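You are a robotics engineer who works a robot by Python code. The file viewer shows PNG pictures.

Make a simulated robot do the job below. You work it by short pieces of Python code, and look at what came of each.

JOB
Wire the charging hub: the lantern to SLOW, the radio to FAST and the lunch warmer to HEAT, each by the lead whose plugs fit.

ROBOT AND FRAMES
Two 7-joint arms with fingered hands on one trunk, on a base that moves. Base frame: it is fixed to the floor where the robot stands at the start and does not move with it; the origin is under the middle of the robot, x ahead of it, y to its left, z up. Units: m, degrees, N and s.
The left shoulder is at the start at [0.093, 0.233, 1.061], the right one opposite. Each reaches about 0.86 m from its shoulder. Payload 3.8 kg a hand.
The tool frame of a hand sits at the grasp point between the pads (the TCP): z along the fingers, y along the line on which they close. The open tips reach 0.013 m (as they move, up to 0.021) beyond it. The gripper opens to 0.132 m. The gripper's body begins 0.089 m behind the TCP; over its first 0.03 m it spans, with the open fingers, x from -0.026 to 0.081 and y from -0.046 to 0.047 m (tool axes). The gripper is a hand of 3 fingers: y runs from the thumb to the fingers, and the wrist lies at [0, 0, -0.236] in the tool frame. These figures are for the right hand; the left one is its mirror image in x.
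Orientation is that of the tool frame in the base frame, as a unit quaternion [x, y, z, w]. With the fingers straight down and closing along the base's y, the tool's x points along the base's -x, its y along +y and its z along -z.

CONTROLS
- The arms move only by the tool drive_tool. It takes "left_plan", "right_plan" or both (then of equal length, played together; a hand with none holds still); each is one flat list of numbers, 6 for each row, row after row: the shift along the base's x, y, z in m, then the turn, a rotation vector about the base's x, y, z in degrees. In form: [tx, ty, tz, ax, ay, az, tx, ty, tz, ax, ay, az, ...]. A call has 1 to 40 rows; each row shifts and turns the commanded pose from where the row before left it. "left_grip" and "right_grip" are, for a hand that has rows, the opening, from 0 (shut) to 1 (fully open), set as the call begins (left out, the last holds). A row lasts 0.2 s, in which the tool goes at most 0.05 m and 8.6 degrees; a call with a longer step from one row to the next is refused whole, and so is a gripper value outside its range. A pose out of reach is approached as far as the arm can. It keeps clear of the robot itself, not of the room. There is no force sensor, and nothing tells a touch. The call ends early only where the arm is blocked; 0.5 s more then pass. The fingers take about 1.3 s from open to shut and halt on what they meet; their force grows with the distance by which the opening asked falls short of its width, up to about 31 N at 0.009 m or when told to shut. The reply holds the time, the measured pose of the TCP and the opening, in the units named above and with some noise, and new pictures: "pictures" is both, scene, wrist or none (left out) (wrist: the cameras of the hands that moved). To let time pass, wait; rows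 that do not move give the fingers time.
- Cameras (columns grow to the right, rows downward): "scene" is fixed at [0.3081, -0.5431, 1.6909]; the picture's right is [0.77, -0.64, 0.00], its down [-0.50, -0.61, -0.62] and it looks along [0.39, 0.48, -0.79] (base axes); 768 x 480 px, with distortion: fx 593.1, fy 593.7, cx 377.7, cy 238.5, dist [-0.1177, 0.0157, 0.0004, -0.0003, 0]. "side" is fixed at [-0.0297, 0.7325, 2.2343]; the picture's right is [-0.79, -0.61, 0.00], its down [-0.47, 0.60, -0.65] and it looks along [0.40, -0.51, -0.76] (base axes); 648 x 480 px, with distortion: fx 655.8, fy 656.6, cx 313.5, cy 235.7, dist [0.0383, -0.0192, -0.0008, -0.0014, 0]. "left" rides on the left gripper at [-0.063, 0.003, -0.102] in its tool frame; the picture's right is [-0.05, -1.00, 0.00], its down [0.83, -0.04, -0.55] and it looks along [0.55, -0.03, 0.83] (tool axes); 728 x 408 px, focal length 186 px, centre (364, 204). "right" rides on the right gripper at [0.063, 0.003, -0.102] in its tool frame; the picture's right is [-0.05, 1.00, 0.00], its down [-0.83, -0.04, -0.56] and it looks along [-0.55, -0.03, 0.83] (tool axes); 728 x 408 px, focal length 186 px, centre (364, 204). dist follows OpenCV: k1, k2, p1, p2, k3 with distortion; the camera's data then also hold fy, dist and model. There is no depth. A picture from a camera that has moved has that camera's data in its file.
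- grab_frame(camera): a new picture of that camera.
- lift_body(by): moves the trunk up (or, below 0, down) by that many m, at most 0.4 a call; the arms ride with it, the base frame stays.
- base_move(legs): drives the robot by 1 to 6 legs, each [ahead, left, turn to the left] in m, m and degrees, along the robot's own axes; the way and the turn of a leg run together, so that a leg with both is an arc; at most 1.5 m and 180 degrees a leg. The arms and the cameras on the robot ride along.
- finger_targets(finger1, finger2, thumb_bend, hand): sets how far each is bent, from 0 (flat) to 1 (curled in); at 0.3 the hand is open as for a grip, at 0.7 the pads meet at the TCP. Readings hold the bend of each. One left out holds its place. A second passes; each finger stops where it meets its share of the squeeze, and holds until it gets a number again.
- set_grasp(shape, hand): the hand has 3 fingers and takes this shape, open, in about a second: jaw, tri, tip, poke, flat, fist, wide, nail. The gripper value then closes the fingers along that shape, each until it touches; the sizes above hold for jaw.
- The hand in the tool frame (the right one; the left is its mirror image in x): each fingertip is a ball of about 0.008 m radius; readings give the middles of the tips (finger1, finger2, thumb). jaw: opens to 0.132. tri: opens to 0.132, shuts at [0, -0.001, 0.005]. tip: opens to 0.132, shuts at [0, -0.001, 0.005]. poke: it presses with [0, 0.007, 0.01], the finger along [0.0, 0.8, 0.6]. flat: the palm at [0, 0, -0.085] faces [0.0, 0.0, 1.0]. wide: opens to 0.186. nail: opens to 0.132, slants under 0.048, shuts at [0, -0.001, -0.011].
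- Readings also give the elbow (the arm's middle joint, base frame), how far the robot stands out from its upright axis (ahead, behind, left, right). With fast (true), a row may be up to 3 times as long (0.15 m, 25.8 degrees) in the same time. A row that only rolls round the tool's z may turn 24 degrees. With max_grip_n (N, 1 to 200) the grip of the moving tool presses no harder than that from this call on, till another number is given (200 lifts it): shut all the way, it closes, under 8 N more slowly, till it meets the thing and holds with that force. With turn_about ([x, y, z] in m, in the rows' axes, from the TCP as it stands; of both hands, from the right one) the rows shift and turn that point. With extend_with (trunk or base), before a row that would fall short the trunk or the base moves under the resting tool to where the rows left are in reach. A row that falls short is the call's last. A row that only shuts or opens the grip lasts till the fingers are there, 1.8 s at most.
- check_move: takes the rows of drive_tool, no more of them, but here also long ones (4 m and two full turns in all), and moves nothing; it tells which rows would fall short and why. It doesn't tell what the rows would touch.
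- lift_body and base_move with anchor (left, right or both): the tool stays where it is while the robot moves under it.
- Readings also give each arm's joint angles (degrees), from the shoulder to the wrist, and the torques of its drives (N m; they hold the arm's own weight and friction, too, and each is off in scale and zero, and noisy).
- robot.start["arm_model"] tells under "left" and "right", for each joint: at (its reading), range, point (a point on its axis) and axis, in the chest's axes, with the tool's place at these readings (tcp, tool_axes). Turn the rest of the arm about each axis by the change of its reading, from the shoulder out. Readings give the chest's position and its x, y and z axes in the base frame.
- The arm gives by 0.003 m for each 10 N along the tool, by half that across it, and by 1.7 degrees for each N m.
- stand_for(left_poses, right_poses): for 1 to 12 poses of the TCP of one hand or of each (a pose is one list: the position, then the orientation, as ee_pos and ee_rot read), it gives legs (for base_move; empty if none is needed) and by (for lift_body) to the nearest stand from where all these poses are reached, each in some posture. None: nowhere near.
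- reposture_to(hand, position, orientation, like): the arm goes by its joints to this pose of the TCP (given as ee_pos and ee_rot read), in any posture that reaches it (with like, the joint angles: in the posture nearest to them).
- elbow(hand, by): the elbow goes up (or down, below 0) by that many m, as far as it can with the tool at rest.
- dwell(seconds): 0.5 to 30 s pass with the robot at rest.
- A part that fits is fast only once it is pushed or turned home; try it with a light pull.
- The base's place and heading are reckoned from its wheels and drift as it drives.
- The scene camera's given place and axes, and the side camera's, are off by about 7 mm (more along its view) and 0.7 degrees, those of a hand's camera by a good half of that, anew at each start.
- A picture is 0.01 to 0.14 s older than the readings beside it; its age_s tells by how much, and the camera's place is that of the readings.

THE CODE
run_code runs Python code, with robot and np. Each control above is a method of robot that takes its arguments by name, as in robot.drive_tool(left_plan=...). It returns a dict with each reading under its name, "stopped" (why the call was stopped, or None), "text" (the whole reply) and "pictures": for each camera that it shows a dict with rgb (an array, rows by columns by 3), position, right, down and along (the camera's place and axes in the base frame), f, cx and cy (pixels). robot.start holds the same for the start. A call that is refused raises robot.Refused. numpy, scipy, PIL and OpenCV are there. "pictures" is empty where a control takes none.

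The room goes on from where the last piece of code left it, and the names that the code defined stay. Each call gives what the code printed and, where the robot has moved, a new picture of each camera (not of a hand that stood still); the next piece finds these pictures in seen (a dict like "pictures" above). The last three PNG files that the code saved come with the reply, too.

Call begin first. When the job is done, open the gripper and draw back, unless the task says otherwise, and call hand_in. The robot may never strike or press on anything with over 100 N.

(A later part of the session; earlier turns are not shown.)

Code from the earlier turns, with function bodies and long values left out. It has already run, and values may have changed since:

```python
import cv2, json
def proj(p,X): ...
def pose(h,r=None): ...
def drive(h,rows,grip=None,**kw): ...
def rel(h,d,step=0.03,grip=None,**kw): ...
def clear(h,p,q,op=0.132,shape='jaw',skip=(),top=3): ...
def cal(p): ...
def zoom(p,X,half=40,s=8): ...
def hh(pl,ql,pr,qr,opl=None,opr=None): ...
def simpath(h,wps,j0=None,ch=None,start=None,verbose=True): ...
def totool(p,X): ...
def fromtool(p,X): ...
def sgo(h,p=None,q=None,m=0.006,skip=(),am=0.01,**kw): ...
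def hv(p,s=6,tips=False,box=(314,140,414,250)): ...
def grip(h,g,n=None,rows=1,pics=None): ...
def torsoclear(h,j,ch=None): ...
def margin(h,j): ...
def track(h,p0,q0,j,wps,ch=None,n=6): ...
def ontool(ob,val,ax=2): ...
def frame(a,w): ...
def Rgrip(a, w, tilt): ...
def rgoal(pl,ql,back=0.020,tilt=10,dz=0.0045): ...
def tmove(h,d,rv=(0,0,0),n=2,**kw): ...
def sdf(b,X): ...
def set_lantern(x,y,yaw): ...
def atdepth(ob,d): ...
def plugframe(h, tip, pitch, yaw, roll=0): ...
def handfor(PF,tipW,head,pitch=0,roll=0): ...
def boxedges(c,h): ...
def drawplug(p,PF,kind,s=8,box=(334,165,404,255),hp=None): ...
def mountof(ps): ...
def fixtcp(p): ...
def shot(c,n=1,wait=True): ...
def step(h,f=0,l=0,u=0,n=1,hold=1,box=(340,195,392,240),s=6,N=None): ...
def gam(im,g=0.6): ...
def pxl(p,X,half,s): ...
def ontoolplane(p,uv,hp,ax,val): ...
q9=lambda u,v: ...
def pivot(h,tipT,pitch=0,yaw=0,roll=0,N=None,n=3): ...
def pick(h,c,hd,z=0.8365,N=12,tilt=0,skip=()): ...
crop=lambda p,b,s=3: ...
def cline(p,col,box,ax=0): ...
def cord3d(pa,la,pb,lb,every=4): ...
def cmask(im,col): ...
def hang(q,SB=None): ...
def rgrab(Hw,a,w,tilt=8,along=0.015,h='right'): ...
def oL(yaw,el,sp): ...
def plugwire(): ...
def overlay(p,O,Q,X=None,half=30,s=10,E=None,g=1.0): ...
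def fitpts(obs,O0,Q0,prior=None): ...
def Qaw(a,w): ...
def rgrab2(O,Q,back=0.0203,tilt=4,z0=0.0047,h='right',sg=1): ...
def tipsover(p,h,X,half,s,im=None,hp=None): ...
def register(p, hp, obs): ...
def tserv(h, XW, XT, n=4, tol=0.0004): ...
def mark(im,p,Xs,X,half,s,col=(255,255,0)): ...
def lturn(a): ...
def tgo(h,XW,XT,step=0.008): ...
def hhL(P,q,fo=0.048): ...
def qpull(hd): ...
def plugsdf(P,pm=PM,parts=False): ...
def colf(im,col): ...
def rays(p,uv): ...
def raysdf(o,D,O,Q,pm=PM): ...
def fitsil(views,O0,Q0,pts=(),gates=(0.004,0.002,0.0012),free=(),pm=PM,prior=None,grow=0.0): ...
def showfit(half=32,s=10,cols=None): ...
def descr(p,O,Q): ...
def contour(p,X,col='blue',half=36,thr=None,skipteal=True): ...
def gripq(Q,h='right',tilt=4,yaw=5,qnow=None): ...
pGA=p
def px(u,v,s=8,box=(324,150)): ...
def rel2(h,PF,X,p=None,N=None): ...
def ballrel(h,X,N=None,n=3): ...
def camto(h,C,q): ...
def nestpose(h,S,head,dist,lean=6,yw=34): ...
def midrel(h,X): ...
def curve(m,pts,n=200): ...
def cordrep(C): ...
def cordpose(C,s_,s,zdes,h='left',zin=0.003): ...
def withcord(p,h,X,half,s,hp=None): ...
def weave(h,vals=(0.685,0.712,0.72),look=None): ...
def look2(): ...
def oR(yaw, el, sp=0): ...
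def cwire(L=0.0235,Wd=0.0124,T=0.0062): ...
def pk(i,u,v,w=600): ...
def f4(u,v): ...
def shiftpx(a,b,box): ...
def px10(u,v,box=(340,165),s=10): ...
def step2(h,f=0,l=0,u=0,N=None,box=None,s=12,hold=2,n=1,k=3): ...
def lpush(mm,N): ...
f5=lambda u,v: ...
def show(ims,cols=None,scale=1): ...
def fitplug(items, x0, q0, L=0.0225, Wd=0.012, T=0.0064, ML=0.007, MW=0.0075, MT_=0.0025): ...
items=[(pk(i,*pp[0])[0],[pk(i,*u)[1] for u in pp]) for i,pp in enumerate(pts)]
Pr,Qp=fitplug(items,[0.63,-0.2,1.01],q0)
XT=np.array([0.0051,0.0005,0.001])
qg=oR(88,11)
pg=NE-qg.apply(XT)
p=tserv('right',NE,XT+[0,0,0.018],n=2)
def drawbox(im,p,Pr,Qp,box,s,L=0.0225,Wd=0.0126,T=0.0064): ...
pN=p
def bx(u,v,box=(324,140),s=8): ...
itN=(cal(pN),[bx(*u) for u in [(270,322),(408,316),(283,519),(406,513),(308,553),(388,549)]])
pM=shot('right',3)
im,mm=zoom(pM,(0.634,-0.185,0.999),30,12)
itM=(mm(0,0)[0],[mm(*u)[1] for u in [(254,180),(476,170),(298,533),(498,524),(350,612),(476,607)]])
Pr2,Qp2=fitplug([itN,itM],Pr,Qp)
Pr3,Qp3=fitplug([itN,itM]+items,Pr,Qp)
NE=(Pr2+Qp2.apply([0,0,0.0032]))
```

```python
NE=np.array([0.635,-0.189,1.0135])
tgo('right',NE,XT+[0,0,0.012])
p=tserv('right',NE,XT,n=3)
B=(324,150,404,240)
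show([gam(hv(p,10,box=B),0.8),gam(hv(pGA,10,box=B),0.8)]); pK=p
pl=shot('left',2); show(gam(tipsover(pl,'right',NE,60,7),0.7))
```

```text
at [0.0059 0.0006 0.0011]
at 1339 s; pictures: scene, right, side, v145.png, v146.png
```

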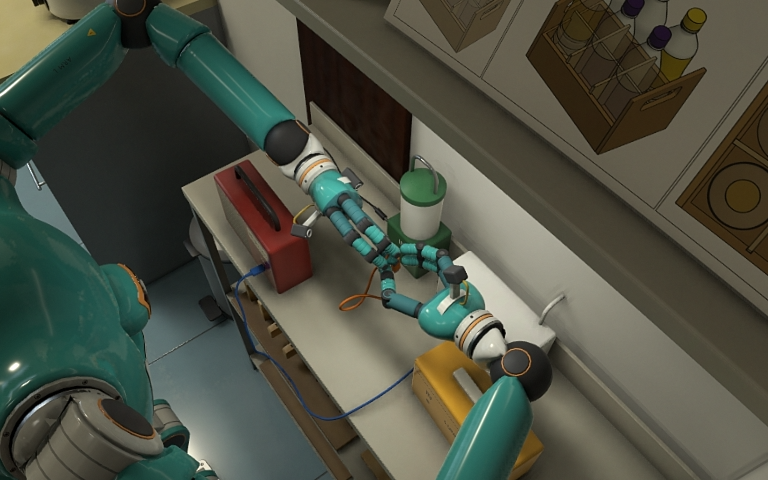

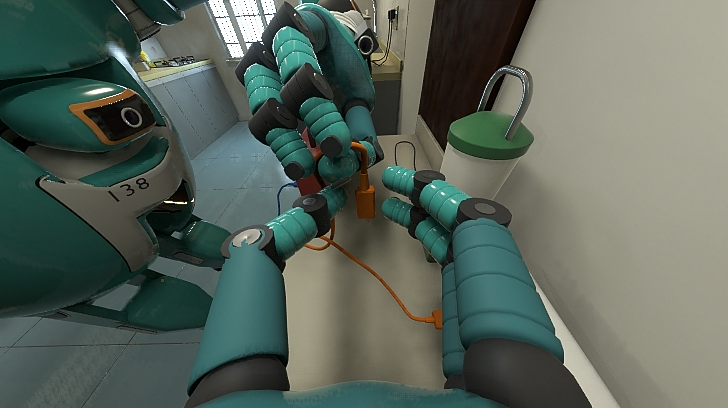

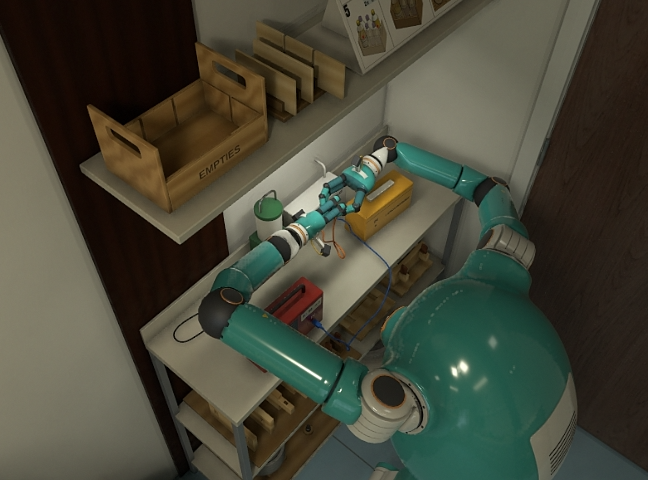

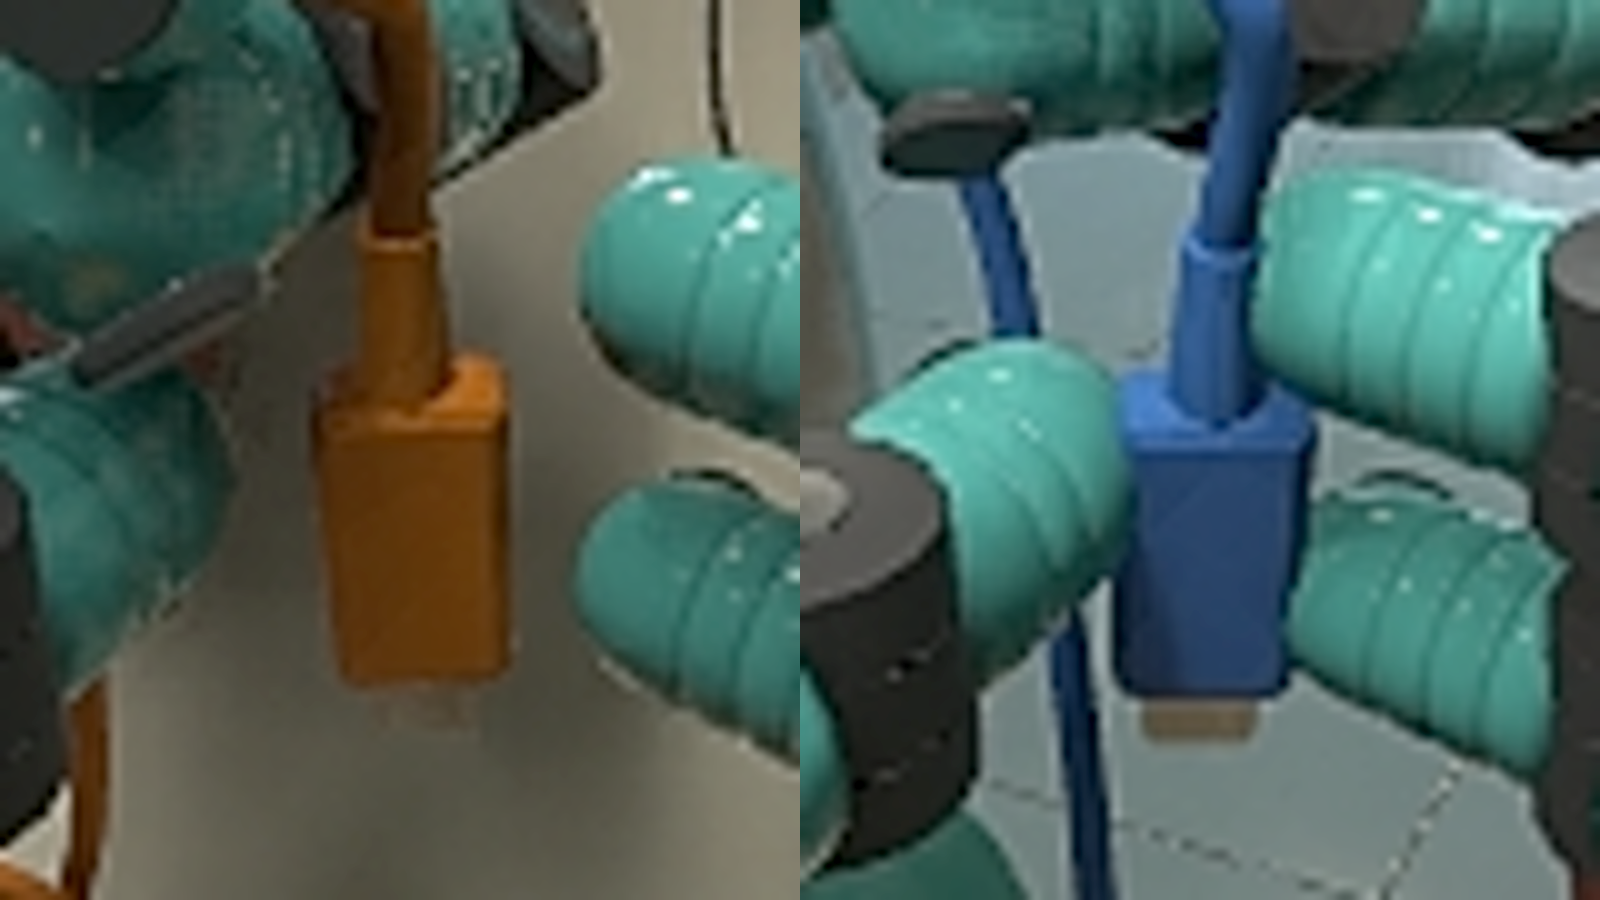

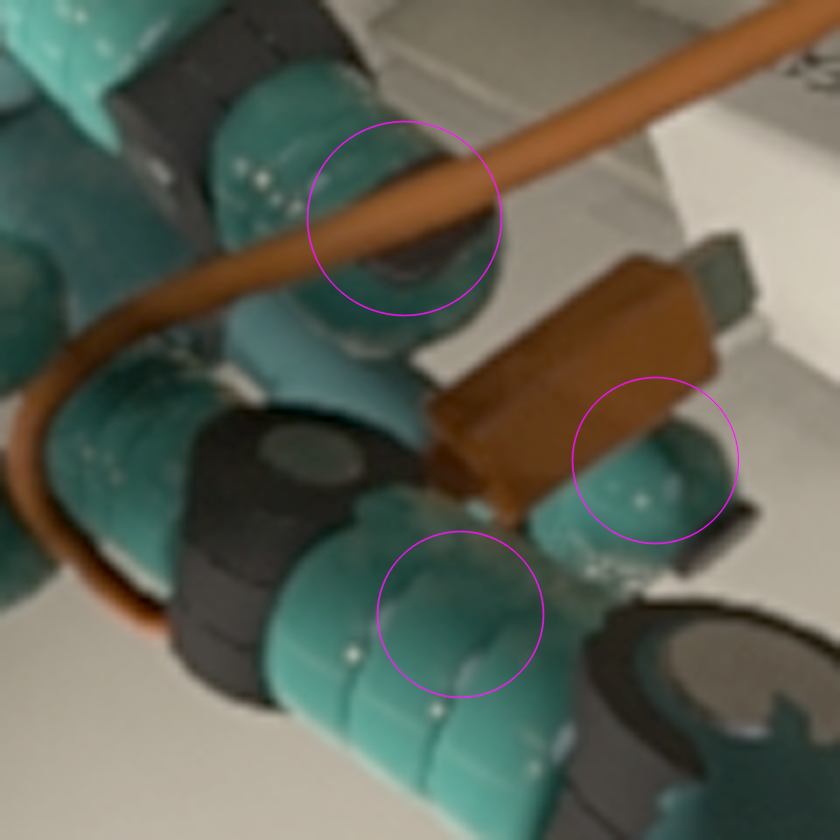

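```python
itK=(cal(pK),[bx(u,v,(324,150),10) for u,v in [(320,436),(508,428),(342,686),(506,680),(375,728),(478,724)]])
P4,Q4=fitplug([itN,itM,itK],Pr,Qp); NE4=P4+Q4.apply([0,0,0.0032]); print(NE4,totool(pK,NE4), pK['tcp'][1].inv().apply(Q4.apply([1,0,0])), pK['tcp'][1].inv().apply(Q4.apply([0,0,1])))
tmove('right',(0.001,0.0003,0.0),n=1)
p=shot('right',2); print(totool(p,NE4)); a=hv(p,10,box=B)
grip('right',0.135,6); b=hv(shot('right',2),10,box=B)
show([gam(a,0.8),gam(b,0.8)])
```

```text
rear [ 0.6351 -0.1876  1.0146] axis [-0.013 -0.022 -1.   ] near normal [-0.028 -0.999  0.022] rms 0.41
[ 0.635  -0.1908  1.0147] [ 0.0067  0.0007 -0.0009] [-0.9866 -0.0115  0.1629] [-0.1631  0.0108 -0.9866]
[ 0.0043  0.0008 -0.001 ]
grip 0.0171 [[0.0113, 0.0173, 0.0052], [-0.0115, 0.0166, 0.0057], [0.0003, -0.0177, 0.0042]] [0.65, 0.64, 0.65]
at 1342 s; pictures: scene, right, side, v147.png
```

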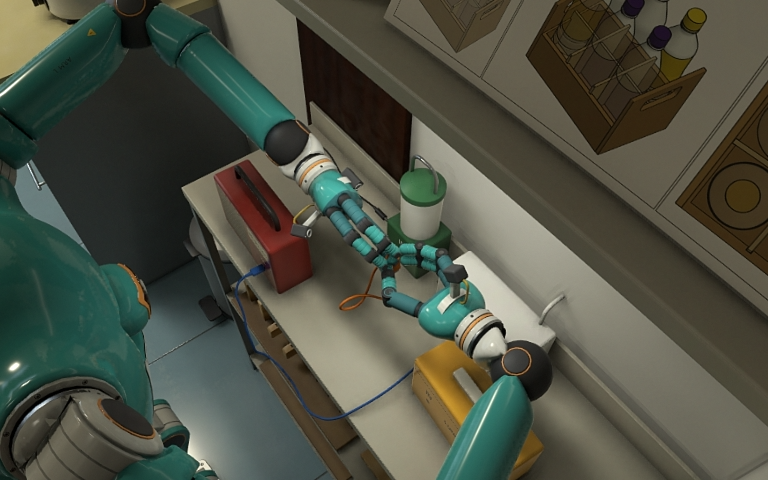

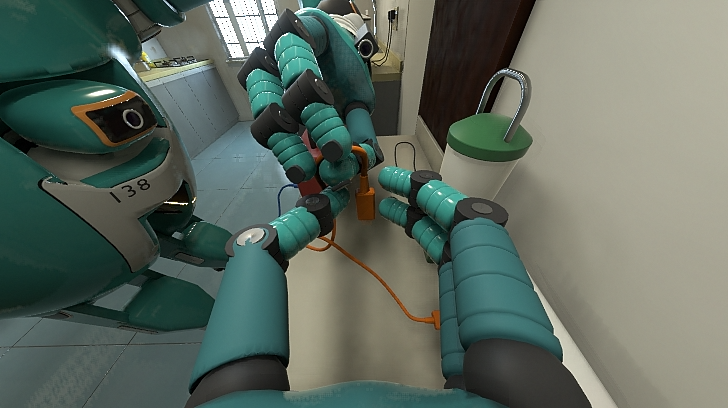

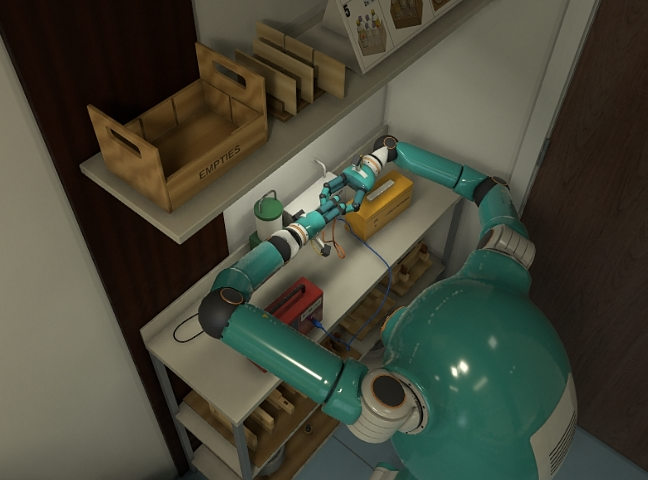

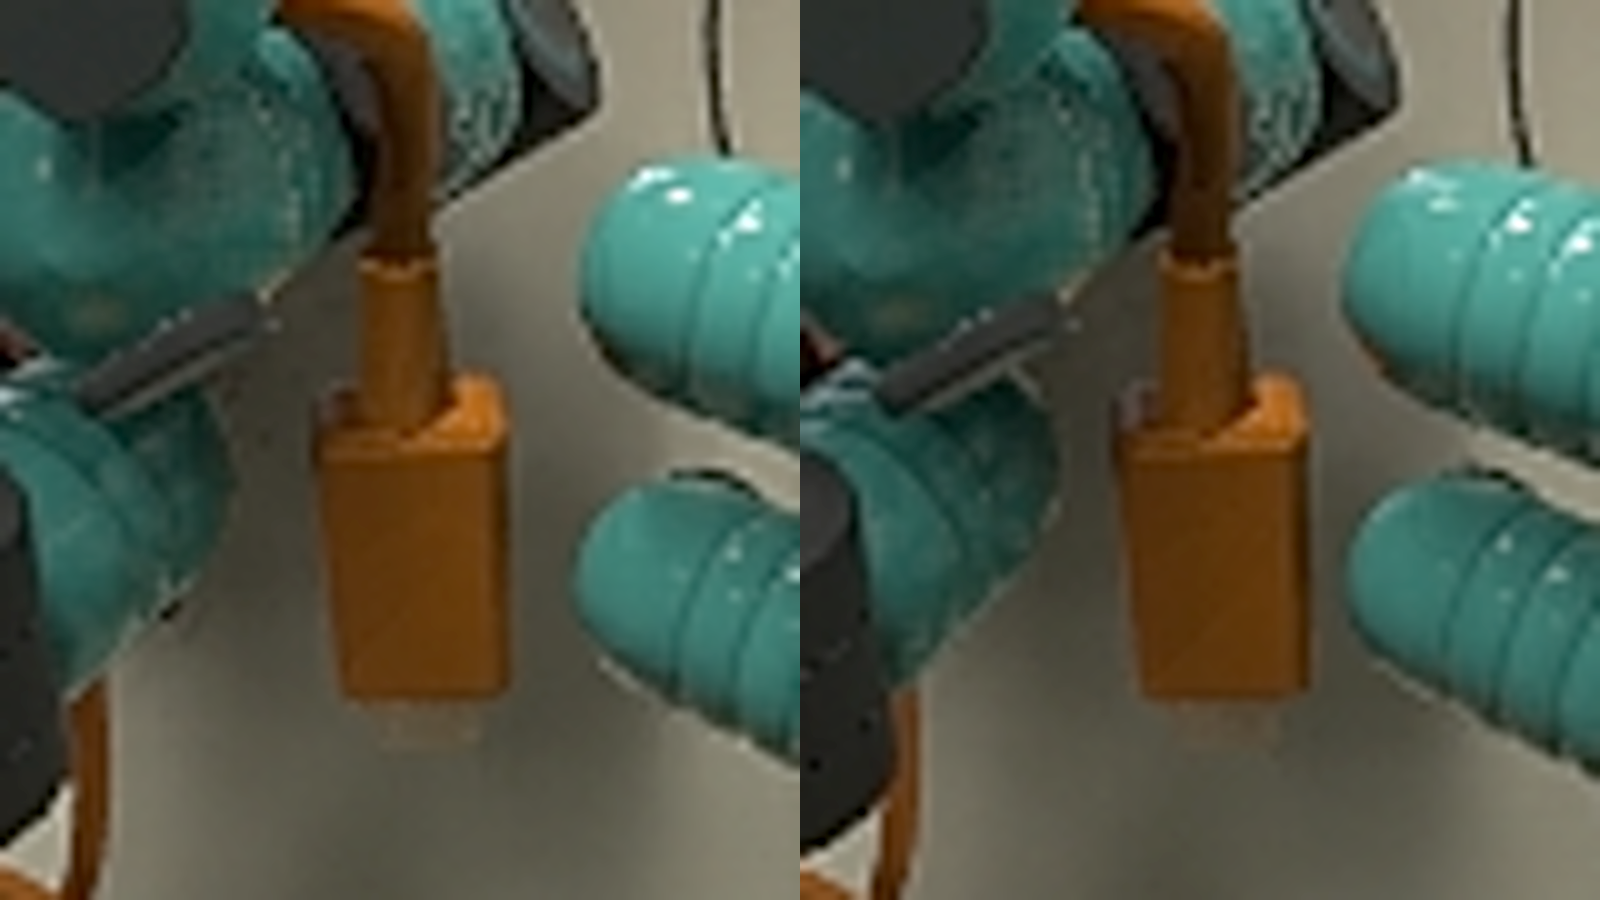

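```python
tmove('right',(-0.0002,0.0,-0.0008),n=1)
p=shot('right',2); print(totool(p,NE4)); a=hv(p,10,box=B)
grip('right',0,6); grip('right',0,12); pG=shot('right',3); b=hv(pG,10,box=B)
show([gam(a,0.8),gam(b,0.8)])
```

```text
[0.0043 0.0004 0.0006]
grip 0.0088 [[0.0119, 0.0081, 0.0054], [-0.0123, 0.0121, 0.0045], [0.0001, -0.0139, 0.0035]] [0.7, 0.68, 0.66]
grip 0.0074 [[0.0119, 0.0081, 0.0054], [-0.0123, 0.0121, 0.0045], [-0.0001, -0.0128, 0.0032]] [0.7, 0.68, 0.67]
at 1346 s; pictures: scene, right, side, v148.png
```

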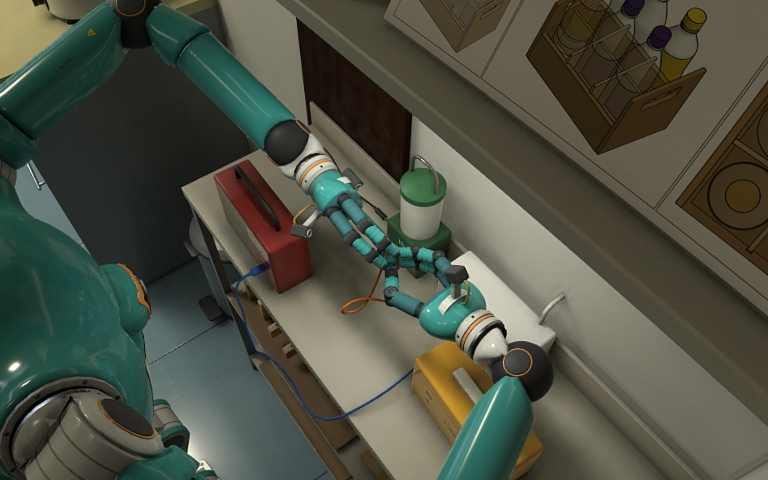

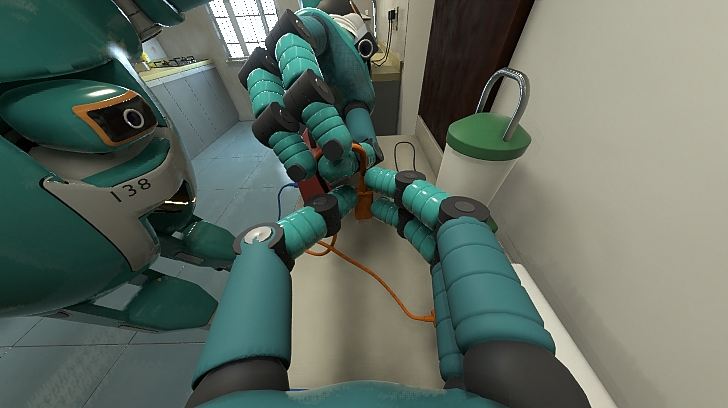

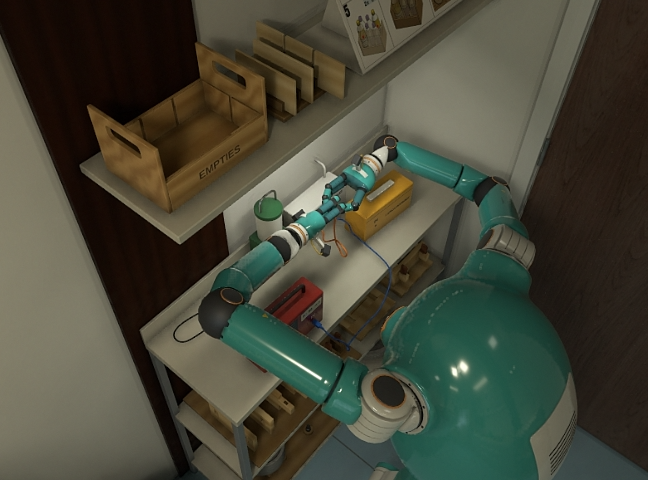

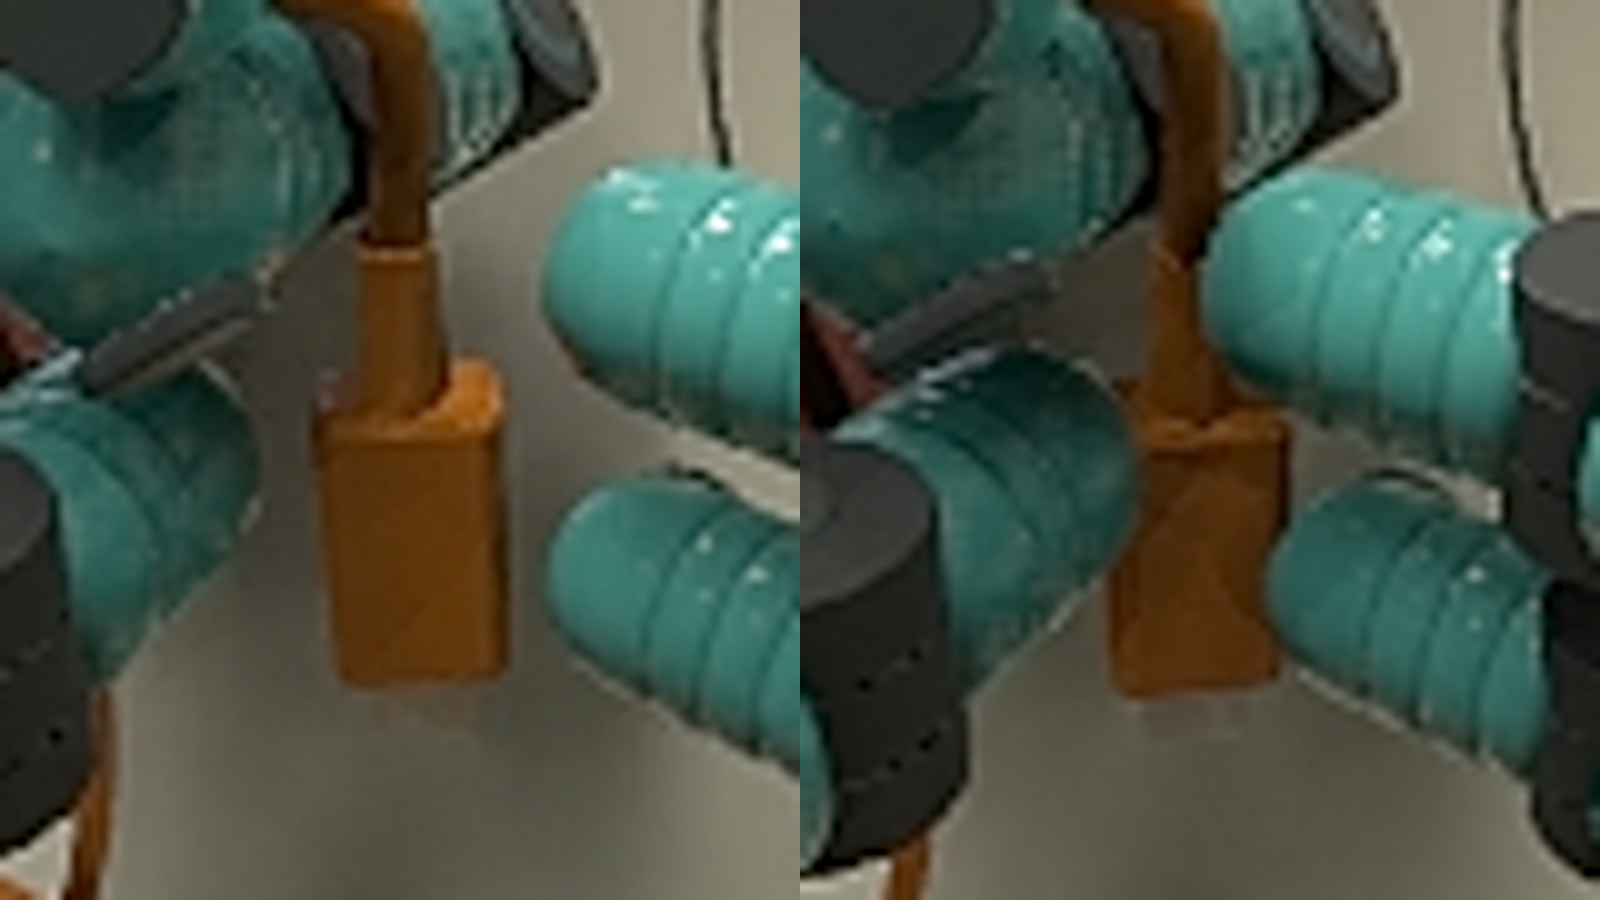

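```python
grip('right',0.135,6); p0=shot('right',2); print(totool(p0,NE4))
tmove('right',(-0.0016,0.0,0.0018),n=1)
p=shot('right',2); print(totool(p,NE4))
show([gam(hv(p0,10,box=B),0.8),gam(hv(p,10,box=B),0.8)])
```

```text
grip 0.0188 [[0.0119, 0.0172, 0.0044], [-0.0111, 0.0168, 0.0054], [0.0, -0.0186, 0.0045]] [0.65, 0.65, 0.64]
[0.0043 0.0004 0.0006]
[ 0.0063 -0.0003  0.0003]
at 1350 s; pictures: scene, right, side, v149.png
```

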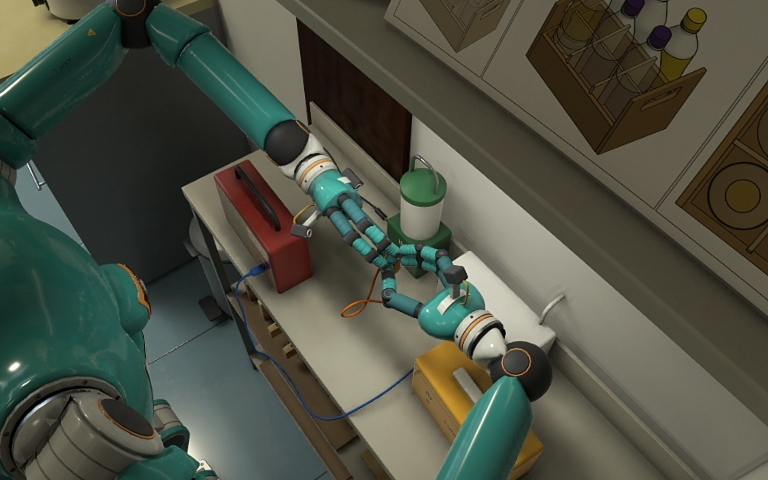

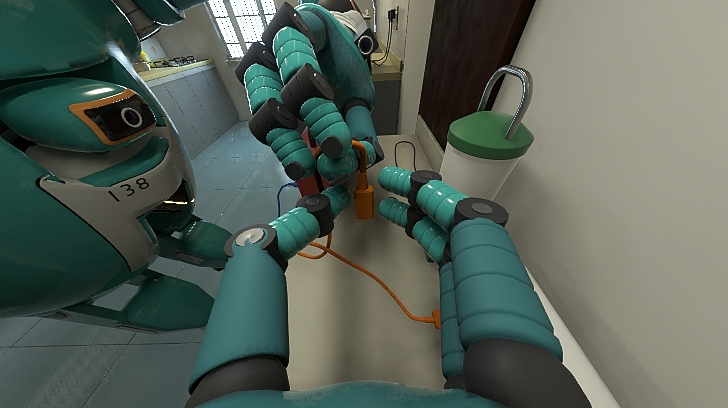

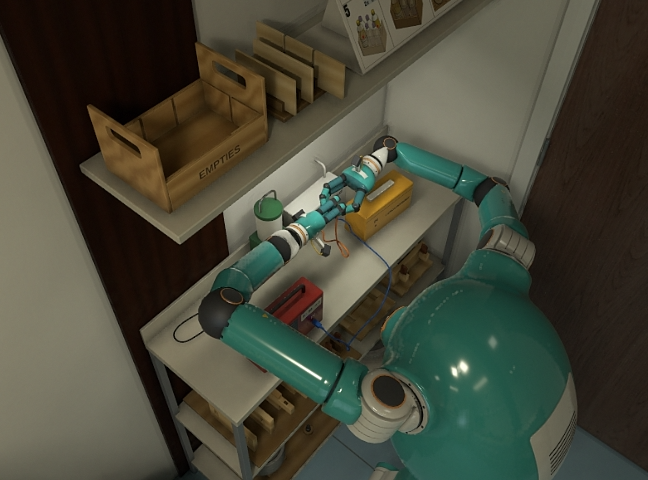

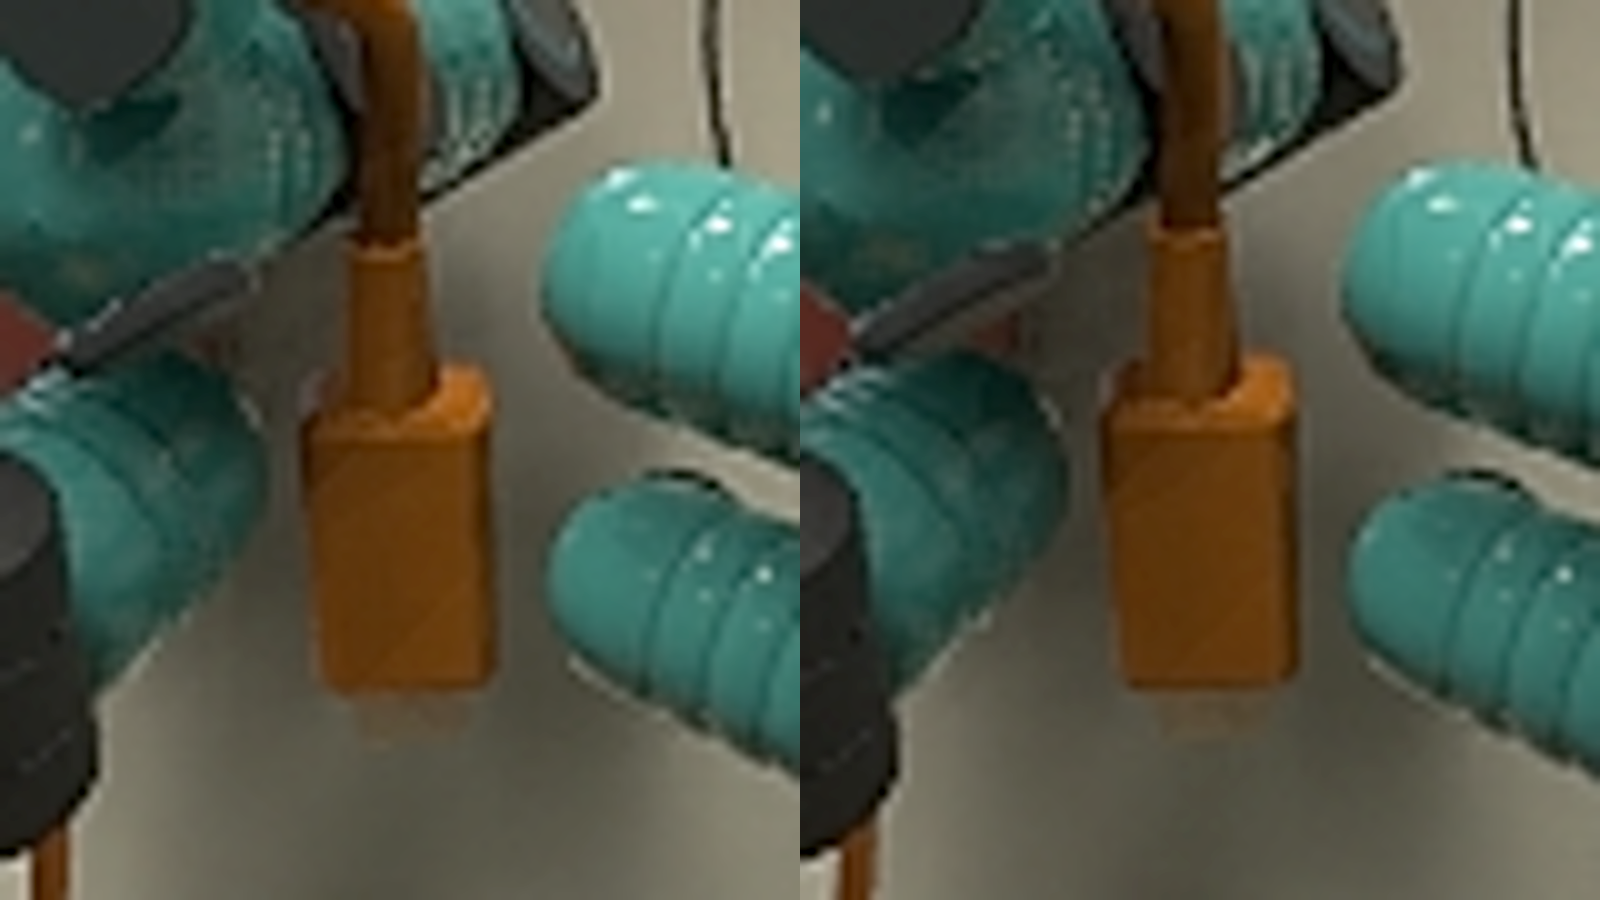

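```python
p=tserv('right',NE4,np.array([0.0055,0.0004,-0.0012]),n=4,tol=0.0005); a=hv(p,10,box=B)
grip('right',0,6); grip('right',0,12); pG=shot('right',3); b=hv(pG,10,box=B)
show([gam(a,0.8),gam(b,0.8)])
```

```text
at [ 0.0037  0.0012 -0.    ]
grip 0.0071 [[0.0125, 0.0098, 0.005], [-0.0122, 0.0122, 0.0062], [0.0, -0.0123, 0.004]] [0.69, 0.67, 0.67]
grip 0.0065 [[0.0116, 0.0091, 0.0053], [-0.0116, 0.0116, 0.0053], [0.0, -0.0123, 0.004]] [0.69, 0.68, 0.68]
at 1359 s; pictures: scene, right, side, v150.png
```

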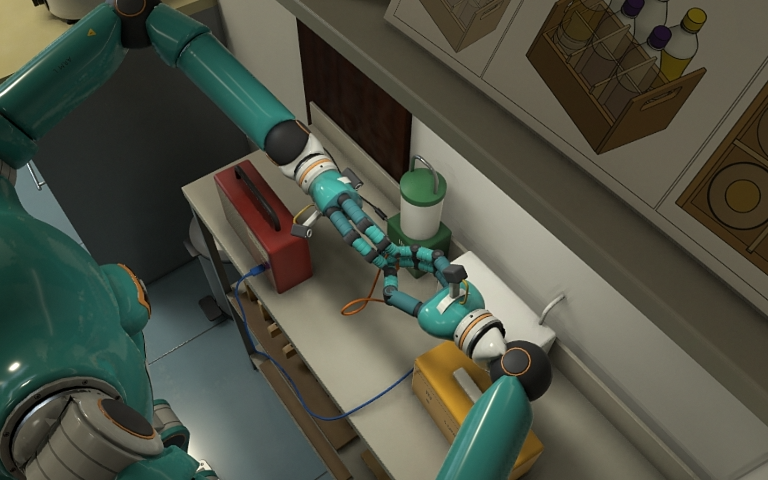

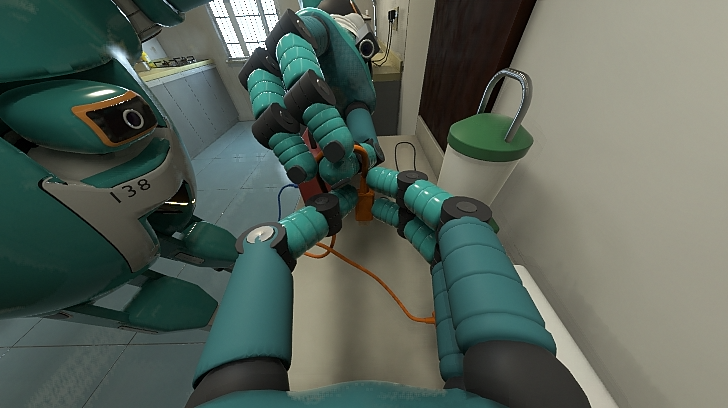

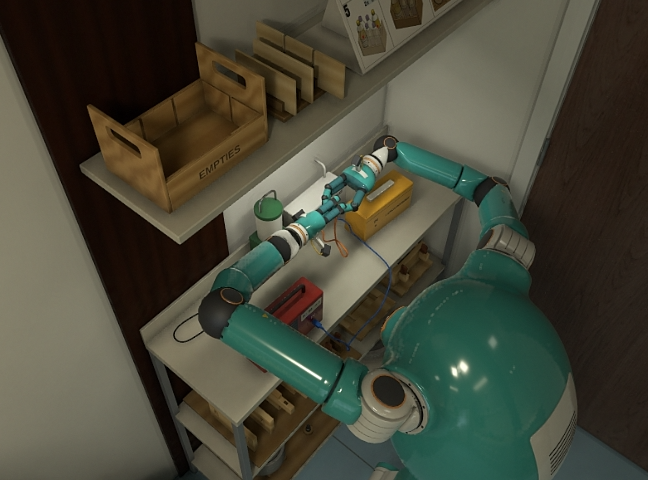

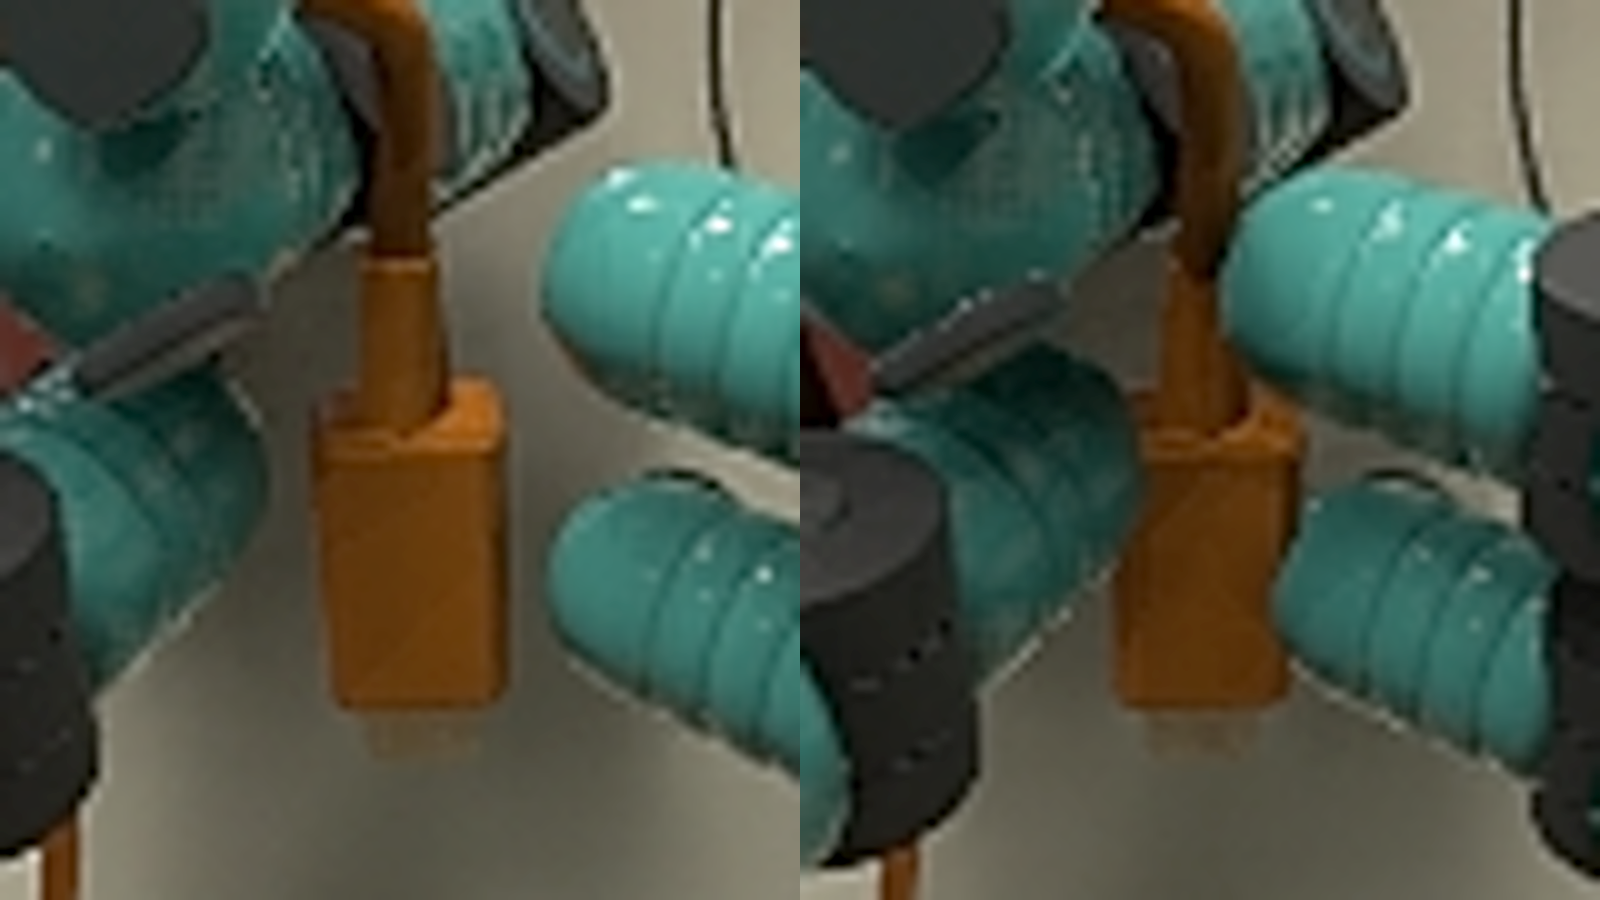

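```python
def tapp(h,XW,XT,back=(0,0,-0.008),n=5,tol=0.0006):
    back=np.array(back)
    for i in range(n):
        p=shot(h,1); e=totool(p,XW)-XT; print('err mm',(e*1000).round(1))
        if np.abs(e).max()<tol and i>0: break
        q=pose(h)[1]; a=q.apply(back+e*(0.8 if i else 1)); b=q.apply(-back)
        drive(h,[list(a/2)+[0,0,0]]*2+[[0]*6]+[list(b/3)+[0,0,0]]*3+[[0]*6]*2)
    return shot(h,2)
grip('right',0.15,6)
p=tapp('right',NE4,np.array([0.0061,0.0003,-0.0012]),back=(-0.003,0,-0.007)); print(totool(p,NE4))
show([gam(hv(p,10,box=B),0.8),gam(hv(pGA,10,box=B),0.8)])
```

```text
grip 0.0213 [[0.0129, 0.0176, 0.005], [-0.0127, 0.0182, 0.0053], [0.0001, -0.0187, 0.0041]] [0.64, 0.64, 0.63]
err mm [-2.3  1.   1.2]
err mm [-0.6 -0.3 -0.6]
err mm [ 0.8 -0.2  0.4]
err mm [ 0.1 -0.4 -0.3]
[ 0.0062 -0.0001 -0.0015]
at 1368 s; pictures: scene, right, side, v151.png
```

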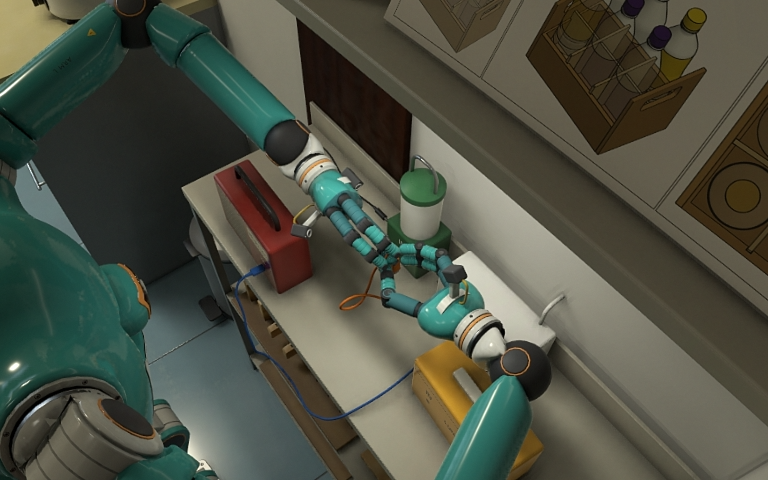

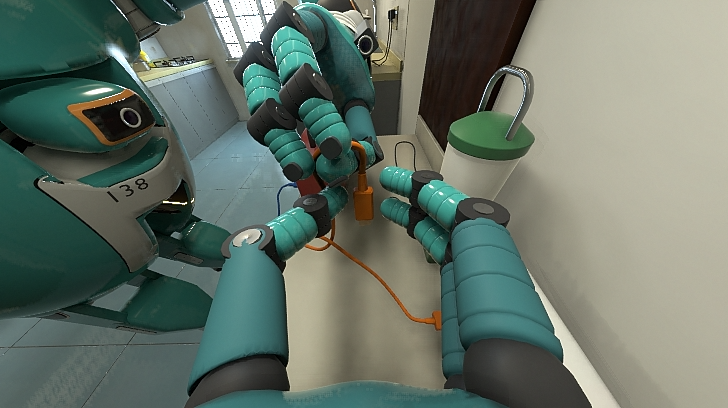

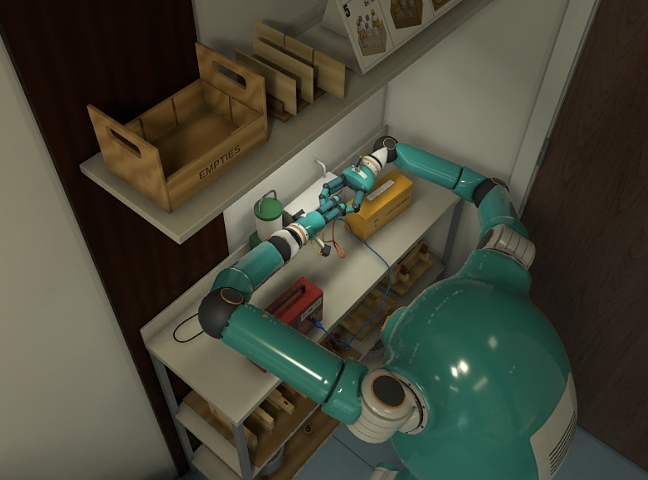

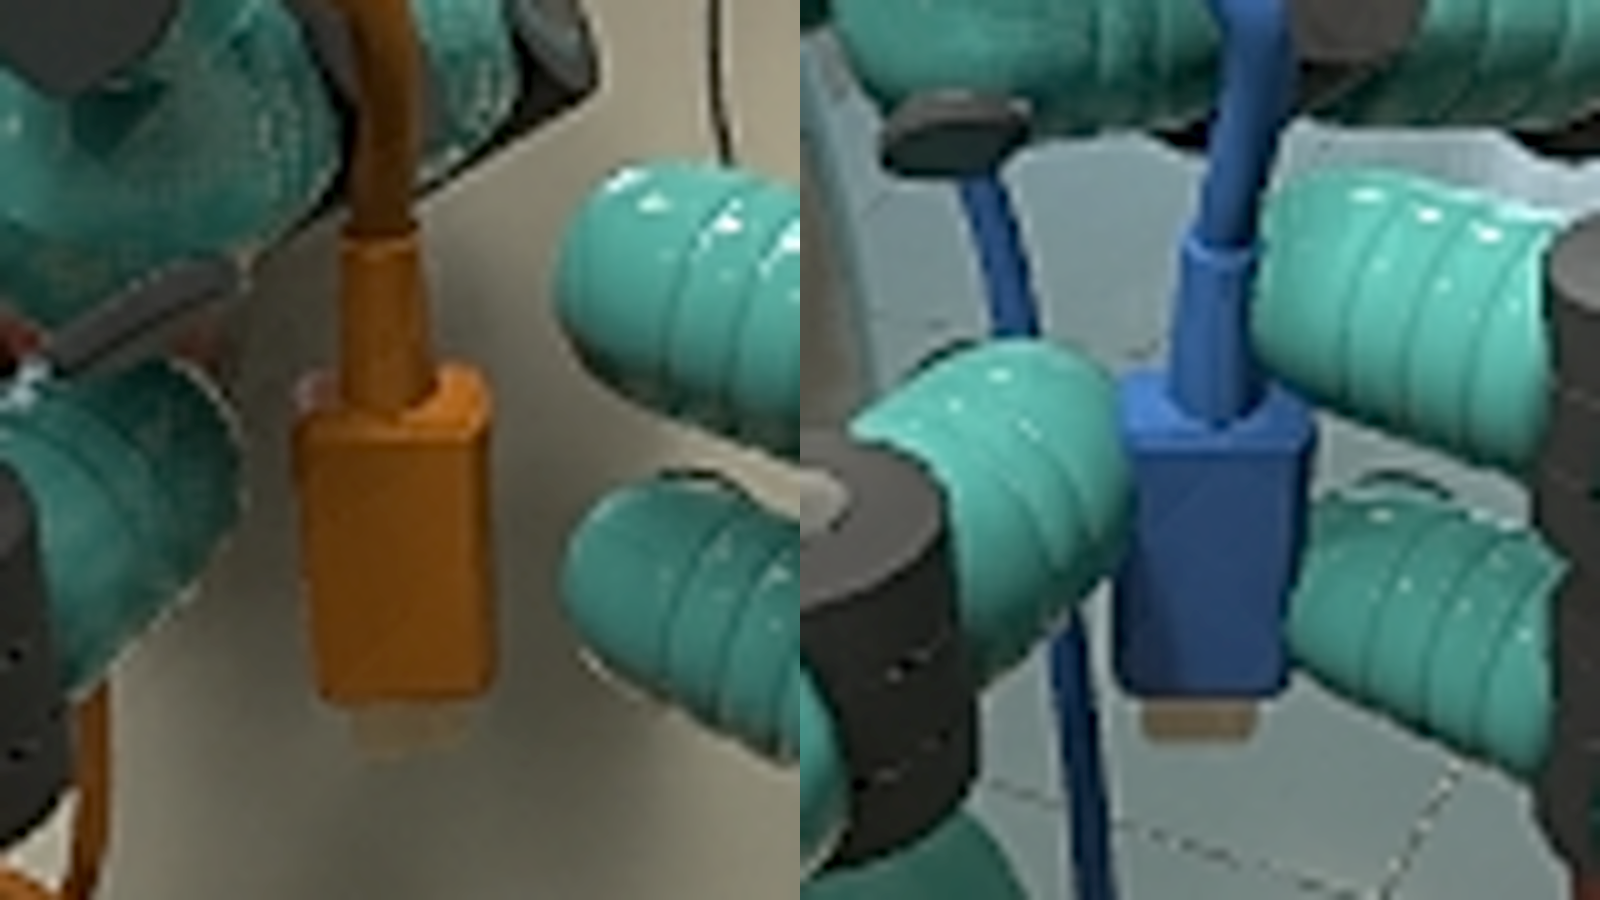

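```python
grip('right',0,6); a=hv(shot('right',2),10,box=B); grip('right',0,12); pG=shot('right',3); b=hv(pG,10,box=B)
show([gam(a,0.8),gam(b,0.8)])
```

```text
grip 0.0079 [[0.0127, 0.0102, 0.0049], [-0.012, 0.012, 0.0055], [-0.0003, -0.0138, 0.004]] [0.69, 0.68, 0.67]
grip 0.008 [[0.0127, 0.0093, 0.0047], [-0.0126, 0.0105, 0.0049], [-0.0006, -0.0129, 0.0039]] [0.7, 0.68, 0.67]
at 1373 s; pictures: scene, right, side, v152.png
```

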